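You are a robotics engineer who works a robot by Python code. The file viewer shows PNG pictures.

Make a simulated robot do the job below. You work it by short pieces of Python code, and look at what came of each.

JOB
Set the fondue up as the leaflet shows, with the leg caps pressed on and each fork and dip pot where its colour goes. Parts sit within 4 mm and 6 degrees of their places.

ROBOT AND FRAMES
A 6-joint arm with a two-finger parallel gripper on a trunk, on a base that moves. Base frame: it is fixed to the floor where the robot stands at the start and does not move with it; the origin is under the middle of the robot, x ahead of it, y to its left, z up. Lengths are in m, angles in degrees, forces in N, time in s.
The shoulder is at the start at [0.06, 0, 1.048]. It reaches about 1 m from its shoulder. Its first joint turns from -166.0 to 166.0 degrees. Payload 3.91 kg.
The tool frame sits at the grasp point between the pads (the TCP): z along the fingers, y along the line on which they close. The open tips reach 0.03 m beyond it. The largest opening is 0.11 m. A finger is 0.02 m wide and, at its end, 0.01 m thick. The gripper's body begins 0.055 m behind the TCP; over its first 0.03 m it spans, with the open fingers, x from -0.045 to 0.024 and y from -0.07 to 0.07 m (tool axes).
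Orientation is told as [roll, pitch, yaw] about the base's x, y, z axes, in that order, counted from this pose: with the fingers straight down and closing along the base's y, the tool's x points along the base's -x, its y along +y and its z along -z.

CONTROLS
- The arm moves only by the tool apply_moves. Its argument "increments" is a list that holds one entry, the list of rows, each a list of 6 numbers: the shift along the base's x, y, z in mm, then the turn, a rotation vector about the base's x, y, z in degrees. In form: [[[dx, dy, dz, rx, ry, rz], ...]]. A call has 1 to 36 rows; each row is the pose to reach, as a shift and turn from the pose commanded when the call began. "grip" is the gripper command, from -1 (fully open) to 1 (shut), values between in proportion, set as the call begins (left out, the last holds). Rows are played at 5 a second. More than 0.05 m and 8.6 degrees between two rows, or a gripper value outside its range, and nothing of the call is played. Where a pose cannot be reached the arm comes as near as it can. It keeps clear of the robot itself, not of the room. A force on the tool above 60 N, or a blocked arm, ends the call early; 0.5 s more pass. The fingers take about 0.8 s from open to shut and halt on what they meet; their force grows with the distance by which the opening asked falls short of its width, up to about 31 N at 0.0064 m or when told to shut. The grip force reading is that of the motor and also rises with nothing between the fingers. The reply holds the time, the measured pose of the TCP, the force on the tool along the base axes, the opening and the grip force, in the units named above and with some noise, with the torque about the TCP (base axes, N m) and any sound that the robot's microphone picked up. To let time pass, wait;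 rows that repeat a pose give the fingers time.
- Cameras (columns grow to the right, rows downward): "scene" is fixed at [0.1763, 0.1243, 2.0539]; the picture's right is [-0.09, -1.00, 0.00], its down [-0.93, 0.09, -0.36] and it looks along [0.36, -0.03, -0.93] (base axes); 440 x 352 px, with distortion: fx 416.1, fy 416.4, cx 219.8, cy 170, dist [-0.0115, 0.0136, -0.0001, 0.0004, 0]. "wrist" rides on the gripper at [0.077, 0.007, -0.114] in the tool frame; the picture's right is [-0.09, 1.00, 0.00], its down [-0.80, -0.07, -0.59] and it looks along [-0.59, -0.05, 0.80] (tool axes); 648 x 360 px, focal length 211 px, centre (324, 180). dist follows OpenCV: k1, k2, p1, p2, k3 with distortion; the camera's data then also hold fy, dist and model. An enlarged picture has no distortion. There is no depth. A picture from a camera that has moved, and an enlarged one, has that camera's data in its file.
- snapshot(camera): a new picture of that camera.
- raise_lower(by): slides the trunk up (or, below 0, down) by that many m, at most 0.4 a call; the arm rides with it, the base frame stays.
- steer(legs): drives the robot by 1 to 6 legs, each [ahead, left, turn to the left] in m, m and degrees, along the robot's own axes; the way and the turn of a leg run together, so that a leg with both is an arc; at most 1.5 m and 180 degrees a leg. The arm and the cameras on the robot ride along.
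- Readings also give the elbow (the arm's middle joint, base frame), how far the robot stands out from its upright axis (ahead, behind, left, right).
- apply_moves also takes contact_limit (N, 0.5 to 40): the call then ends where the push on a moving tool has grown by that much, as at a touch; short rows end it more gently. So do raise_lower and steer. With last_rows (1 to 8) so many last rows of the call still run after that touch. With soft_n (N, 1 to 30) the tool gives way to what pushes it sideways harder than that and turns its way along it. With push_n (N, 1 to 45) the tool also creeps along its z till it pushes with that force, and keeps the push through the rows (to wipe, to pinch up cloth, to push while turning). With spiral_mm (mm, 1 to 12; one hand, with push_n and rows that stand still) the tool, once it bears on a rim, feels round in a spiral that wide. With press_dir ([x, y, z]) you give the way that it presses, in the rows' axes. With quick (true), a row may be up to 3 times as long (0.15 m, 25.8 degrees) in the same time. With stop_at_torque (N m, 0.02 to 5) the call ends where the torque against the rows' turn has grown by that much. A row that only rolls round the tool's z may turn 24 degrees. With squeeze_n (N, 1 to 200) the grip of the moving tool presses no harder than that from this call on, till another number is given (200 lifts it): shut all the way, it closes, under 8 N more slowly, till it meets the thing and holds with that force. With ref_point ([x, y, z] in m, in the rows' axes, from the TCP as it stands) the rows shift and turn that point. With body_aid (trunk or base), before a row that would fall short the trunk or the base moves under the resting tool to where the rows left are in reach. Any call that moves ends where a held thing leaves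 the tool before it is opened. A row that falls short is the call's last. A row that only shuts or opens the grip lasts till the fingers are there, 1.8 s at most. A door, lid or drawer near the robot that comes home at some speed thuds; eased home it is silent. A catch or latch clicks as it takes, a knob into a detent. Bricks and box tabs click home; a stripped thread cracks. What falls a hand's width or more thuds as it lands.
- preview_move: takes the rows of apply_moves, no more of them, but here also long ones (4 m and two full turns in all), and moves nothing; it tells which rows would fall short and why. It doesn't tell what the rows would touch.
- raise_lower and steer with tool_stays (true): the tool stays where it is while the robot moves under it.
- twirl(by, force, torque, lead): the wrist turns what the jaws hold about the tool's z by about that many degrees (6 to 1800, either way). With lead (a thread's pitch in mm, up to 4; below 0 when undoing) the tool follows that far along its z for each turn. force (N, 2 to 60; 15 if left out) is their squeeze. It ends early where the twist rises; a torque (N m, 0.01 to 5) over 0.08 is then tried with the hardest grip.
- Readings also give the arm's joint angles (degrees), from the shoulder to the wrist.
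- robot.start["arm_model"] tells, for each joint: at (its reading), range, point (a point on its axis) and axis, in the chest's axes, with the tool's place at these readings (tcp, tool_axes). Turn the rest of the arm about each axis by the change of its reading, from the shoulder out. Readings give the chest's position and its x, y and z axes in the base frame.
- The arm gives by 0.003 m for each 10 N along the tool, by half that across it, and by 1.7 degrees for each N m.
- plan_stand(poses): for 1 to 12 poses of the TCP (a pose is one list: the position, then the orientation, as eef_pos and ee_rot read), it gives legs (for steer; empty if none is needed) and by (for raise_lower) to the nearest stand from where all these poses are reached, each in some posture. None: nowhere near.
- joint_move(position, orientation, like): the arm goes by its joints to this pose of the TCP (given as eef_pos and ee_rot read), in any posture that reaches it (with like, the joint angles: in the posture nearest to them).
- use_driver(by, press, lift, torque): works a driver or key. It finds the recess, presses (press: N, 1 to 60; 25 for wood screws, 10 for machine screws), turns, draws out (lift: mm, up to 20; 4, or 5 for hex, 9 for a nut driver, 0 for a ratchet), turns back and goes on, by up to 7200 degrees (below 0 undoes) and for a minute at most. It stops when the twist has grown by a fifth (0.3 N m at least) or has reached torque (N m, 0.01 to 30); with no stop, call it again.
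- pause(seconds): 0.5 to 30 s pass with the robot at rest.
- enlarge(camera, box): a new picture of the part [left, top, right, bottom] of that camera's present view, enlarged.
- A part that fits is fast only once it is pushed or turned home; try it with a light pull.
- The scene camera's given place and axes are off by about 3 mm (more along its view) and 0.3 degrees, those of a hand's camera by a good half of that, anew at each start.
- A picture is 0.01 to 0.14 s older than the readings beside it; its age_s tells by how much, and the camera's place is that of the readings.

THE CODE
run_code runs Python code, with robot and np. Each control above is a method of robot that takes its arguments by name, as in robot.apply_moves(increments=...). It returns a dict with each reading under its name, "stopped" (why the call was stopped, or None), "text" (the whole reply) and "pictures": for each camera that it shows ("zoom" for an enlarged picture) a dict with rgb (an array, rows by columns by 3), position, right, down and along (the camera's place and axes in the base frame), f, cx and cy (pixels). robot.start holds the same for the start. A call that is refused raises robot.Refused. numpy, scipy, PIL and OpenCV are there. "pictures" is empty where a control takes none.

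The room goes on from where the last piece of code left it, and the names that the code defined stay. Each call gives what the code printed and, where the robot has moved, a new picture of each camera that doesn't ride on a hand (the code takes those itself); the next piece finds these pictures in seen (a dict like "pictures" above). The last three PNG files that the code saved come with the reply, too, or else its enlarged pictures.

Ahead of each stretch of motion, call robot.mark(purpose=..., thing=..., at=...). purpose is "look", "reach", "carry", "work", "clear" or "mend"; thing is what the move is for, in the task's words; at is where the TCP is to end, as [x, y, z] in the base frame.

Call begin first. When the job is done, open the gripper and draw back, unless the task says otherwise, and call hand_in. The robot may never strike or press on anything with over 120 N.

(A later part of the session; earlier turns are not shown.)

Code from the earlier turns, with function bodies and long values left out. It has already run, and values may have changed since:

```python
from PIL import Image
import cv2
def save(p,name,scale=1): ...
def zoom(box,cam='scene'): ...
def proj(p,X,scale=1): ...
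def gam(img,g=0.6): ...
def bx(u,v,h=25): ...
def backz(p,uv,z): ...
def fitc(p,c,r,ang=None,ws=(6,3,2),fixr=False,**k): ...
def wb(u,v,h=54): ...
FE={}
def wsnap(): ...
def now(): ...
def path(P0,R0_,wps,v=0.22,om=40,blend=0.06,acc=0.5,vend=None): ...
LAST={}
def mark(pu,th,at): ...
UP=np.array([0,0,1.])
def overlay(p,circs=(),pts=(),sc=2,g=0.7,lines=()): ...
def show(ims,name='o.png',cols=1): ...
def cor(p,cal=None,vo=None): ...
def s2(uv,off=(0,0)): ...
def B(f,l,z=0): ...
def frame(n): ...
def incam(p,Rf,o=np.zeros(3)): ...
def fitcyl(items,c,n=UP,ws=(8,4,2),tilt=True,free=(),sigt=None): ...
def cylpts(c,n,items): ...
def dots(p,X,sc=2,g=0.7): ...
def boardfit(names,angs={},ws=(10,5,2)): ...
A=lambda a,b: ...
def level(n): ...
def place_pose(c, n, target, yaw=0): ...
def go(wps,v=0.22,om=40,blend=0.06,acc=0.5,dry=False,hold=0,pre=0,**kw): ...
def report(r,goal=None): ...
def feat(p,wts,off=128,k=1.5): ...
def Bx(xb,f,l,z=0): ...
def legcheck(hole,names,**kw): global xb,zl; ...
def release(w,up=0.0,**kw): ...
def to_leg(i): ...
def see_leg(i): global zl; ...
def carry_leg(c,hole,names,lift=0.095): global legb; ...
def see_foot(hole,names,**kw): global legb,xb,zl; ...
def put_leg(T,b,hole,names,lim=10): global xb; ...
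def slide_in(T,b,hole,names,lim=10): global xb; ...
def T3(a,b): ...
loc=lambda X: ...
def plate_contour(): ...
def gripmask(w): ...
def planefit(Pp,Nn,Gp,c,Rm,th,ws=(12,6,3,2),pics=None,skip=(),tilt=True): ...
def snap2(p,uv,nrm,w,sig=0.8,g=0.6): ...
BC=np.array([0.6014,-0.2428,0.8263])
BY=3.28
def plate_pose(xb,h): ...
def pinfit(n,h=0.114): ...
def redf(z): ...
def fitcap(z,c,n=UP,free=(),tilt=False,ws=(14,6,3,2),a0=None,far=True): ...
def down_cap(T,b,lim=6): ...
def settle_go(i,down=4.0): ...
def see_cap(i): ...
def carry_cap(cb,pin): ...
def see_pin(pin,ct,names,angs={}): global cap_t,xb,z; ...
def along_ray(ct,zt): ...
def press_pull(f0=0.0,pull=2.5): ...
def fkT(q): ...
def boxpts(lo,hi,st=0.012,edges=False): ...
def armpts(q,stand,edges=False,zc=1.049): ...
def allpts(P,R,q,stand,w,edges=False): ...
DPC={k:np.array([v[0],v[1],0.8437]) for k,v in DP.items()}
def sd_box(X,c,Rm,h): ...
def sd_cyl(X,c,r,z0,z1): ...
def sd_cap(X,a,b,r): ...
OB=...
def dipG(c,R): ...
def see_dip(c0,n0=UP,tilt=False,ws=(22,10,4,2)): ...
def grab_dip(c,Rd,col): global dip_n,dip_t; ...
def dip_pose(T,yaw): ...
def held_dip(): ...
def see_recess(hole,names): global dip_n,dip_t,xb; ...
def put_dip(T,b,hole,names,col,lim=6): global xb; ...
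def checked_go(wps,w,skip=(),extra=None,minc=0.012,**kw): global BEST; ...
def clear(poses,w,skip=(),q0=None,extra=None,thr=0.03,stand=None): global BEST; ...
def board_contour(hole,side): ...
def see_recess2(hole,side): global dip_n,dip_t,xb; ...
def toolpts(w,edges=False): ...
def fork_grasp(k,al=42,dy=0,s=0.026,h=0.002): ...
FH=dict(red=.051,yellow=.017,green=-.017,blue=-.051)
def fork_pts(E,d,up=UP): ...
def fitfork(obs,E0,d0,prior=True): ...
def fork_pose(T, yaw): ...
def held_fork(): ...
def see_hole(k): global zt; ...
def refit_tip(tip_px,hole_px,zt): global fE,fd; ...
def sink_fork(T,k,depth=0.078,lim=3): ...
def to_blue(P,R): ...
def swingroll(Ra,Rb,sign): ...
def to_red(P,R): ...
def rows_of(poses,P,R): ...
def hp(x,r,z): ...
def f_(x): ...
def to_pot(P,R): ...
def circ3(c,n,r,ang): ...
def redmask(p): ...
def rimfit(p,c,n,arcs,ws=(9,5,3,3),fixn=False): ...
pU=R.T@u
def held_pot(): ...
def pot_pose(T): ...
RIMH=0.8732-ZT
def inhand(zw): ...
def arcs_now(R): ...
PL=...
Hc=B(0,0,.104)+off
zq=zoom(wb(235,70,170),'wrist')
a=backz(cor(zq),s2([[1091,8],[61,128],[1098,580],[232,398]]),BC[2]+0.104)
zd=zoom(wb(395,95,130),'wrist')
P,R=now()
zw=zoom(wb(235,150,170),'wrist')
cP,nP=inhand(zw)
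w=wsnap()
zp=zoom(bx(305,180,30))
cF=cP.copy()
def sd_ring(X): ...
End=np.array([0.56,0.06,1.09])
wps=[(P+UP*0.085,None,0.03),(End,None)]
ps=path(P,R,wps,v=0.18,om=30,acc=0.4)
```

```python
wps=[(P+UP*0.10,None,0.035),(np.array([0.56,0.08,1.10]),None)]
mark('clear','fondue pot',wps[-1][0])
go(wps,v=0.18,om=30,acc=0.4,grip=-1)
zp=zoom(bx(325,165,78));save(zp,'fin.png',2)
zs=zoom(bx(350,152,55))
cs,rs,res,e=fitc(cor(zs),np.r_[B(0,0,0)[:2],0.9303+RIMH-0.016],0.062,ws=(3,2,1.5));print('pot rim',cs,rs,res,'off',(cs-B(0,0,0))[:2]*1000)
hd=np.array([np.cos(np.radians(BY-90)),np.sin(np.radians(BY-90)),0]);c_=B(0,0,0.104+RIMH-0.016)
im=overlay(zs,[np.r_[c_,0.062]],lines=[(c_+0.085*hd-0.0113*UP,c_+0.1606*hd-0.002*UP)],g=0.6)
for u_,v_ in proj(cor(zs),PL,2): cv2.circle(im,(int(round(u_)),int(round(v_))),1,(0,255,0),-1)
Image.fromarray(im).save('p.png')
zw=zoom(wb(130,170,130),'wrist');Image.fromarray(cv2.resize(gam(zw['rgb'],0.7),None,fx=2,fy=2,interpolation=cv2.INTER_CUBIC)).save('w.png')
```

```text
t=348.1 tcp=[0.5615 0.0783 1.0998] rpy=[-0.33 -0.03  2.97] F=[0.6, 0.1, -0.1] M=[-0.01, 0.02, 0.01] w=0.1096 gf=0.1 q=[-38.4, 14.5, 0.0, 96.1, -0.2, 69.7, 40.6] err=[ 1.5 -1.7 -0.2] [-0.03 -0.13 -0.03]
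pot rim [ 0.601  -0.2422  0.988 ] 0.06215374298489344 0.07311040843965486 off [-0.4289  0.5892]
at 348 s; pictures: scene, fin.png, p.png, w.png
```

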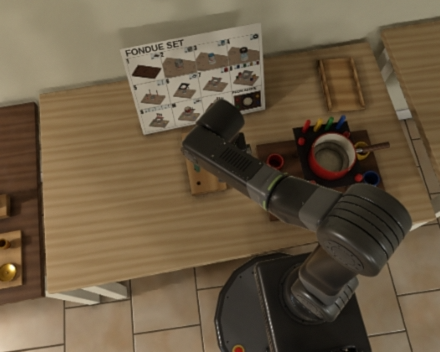

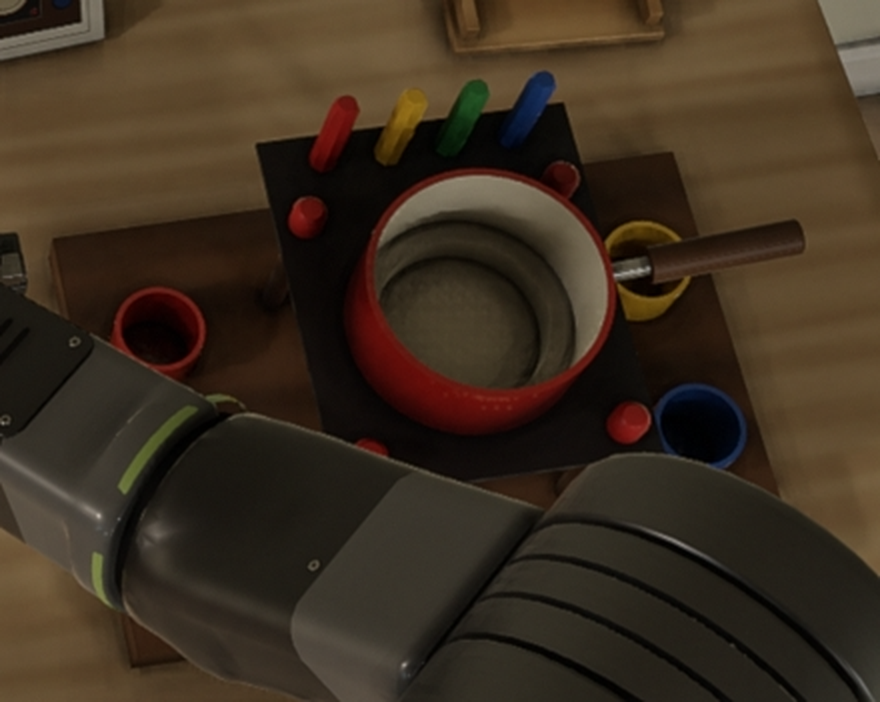

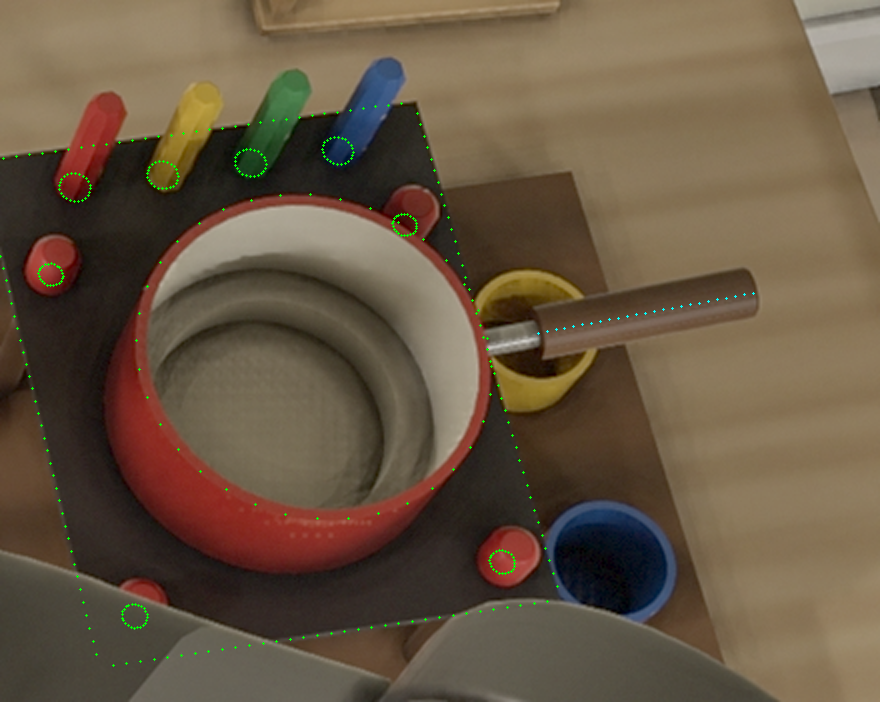

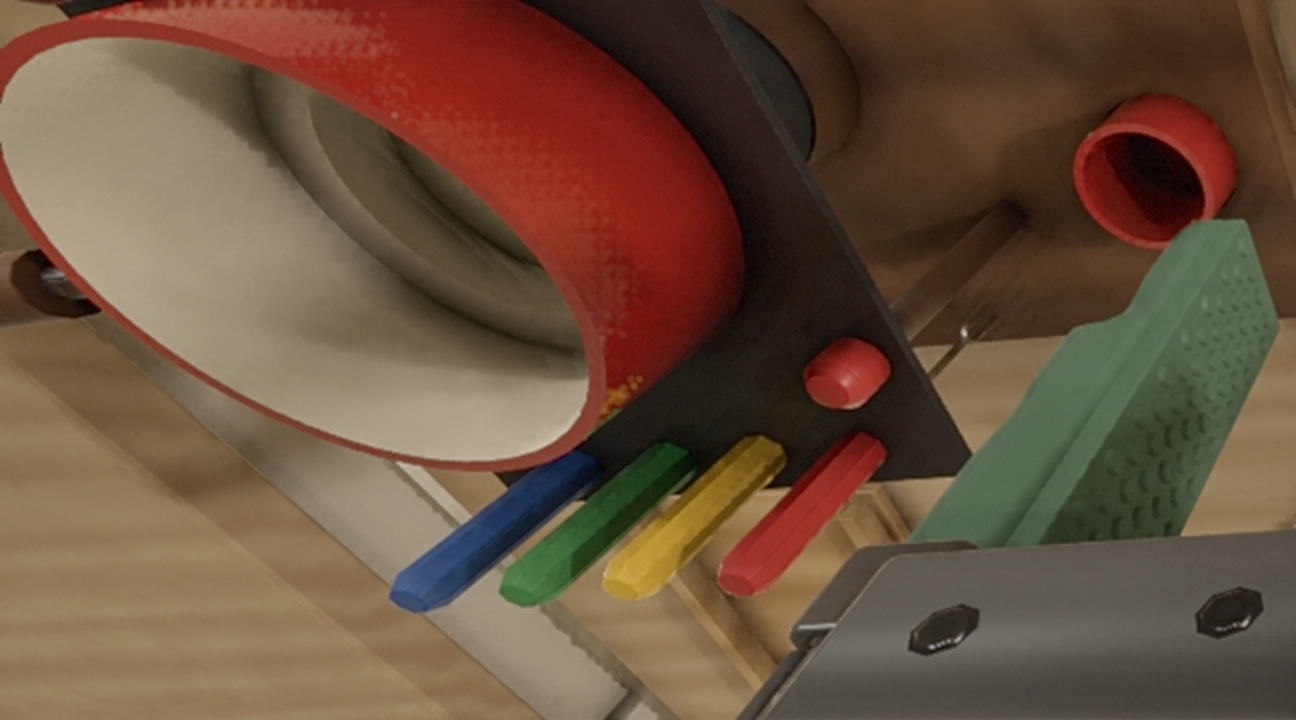

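```python
zf=zoom(bx(325,124,30))
Image.fromarray(overlay(zf,[np.r_[B(.102,FH[k],.104+0.065),0.005] for k in FH]+[np.r_[B(.102,FH[k],.104),0.007] for k in FH],g=0.6)).save('p.png')
z9=zoom(bx(158,118,22));Image.fromarray(cv2.resize(gam(z9['rgb'],0.6),None,fx=2,fy=2,interpolation=cv2.INTER_CUBIC)).save('l.png')
w=wsnap();Image.fromarray(overlay(w,[np.r_[DPC[k][:3],0.0255] for k in DPC],g=0.7)).save('w.png')
```

```text
at 348 s; pictures: p.png, l.png, w.png
```

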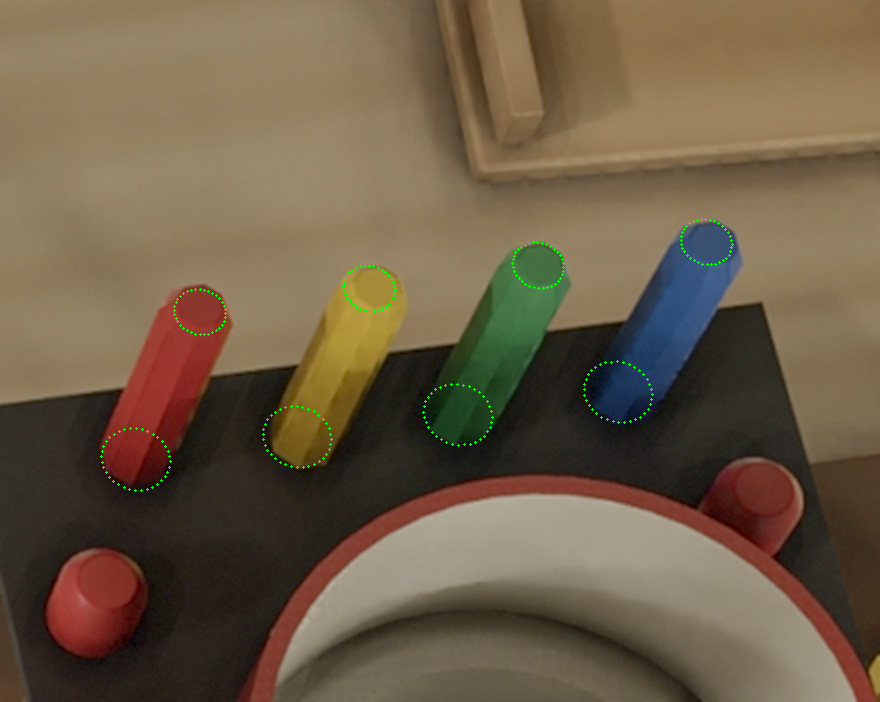

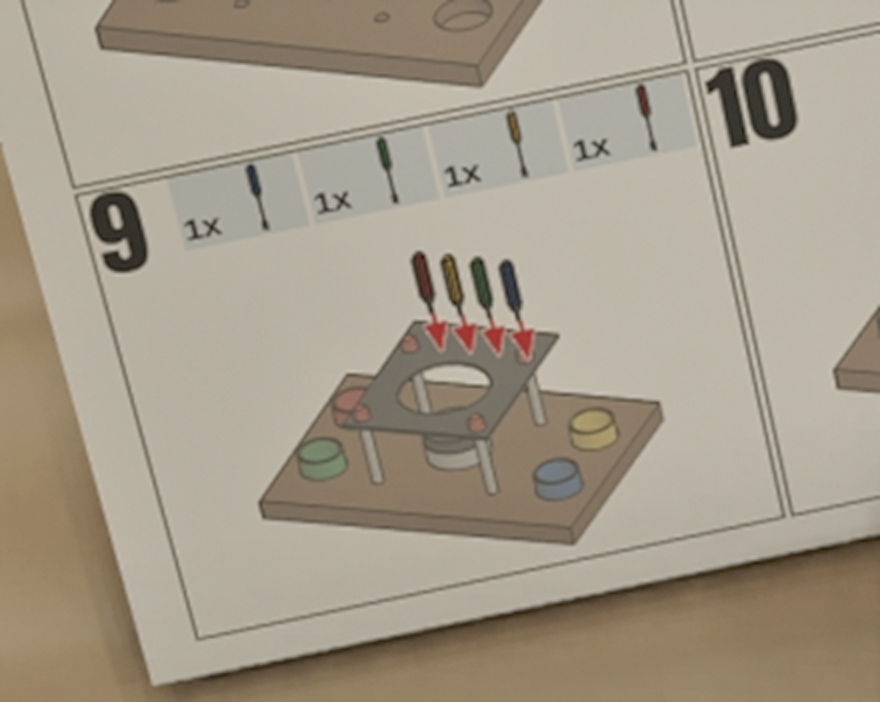

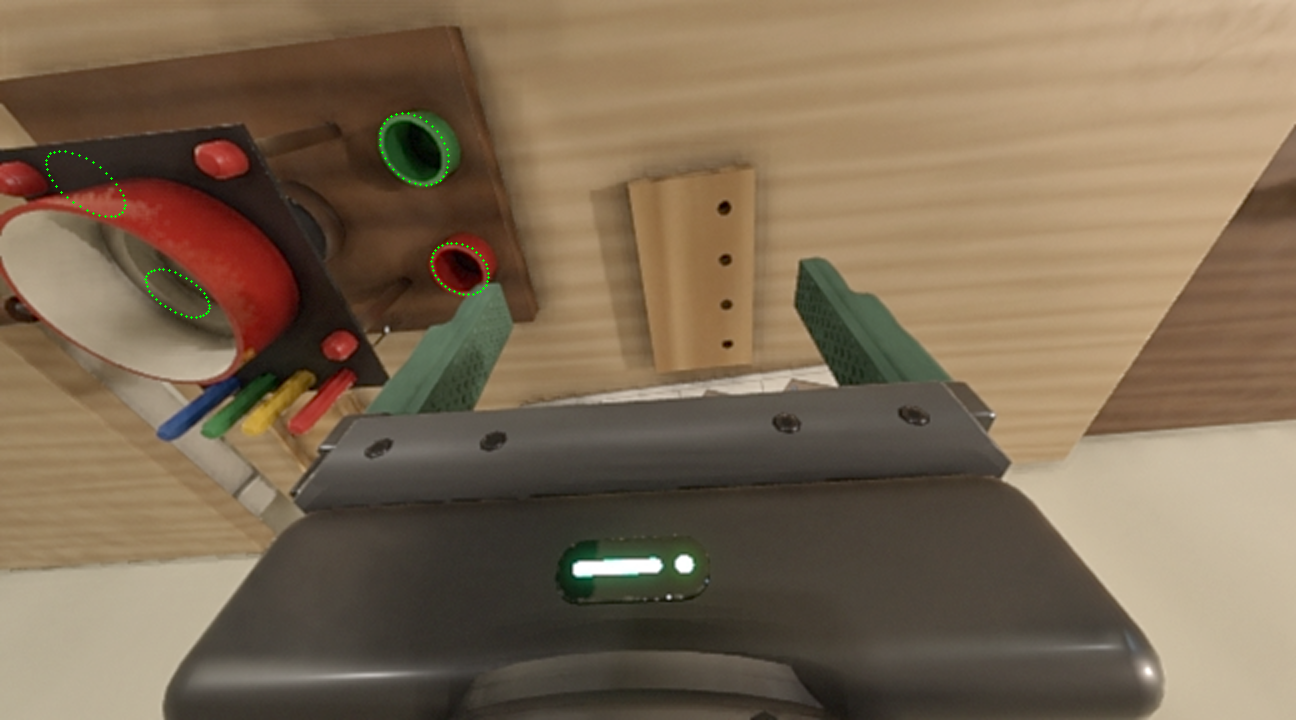

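Request:
hand_in()

```text
Handed in.
```

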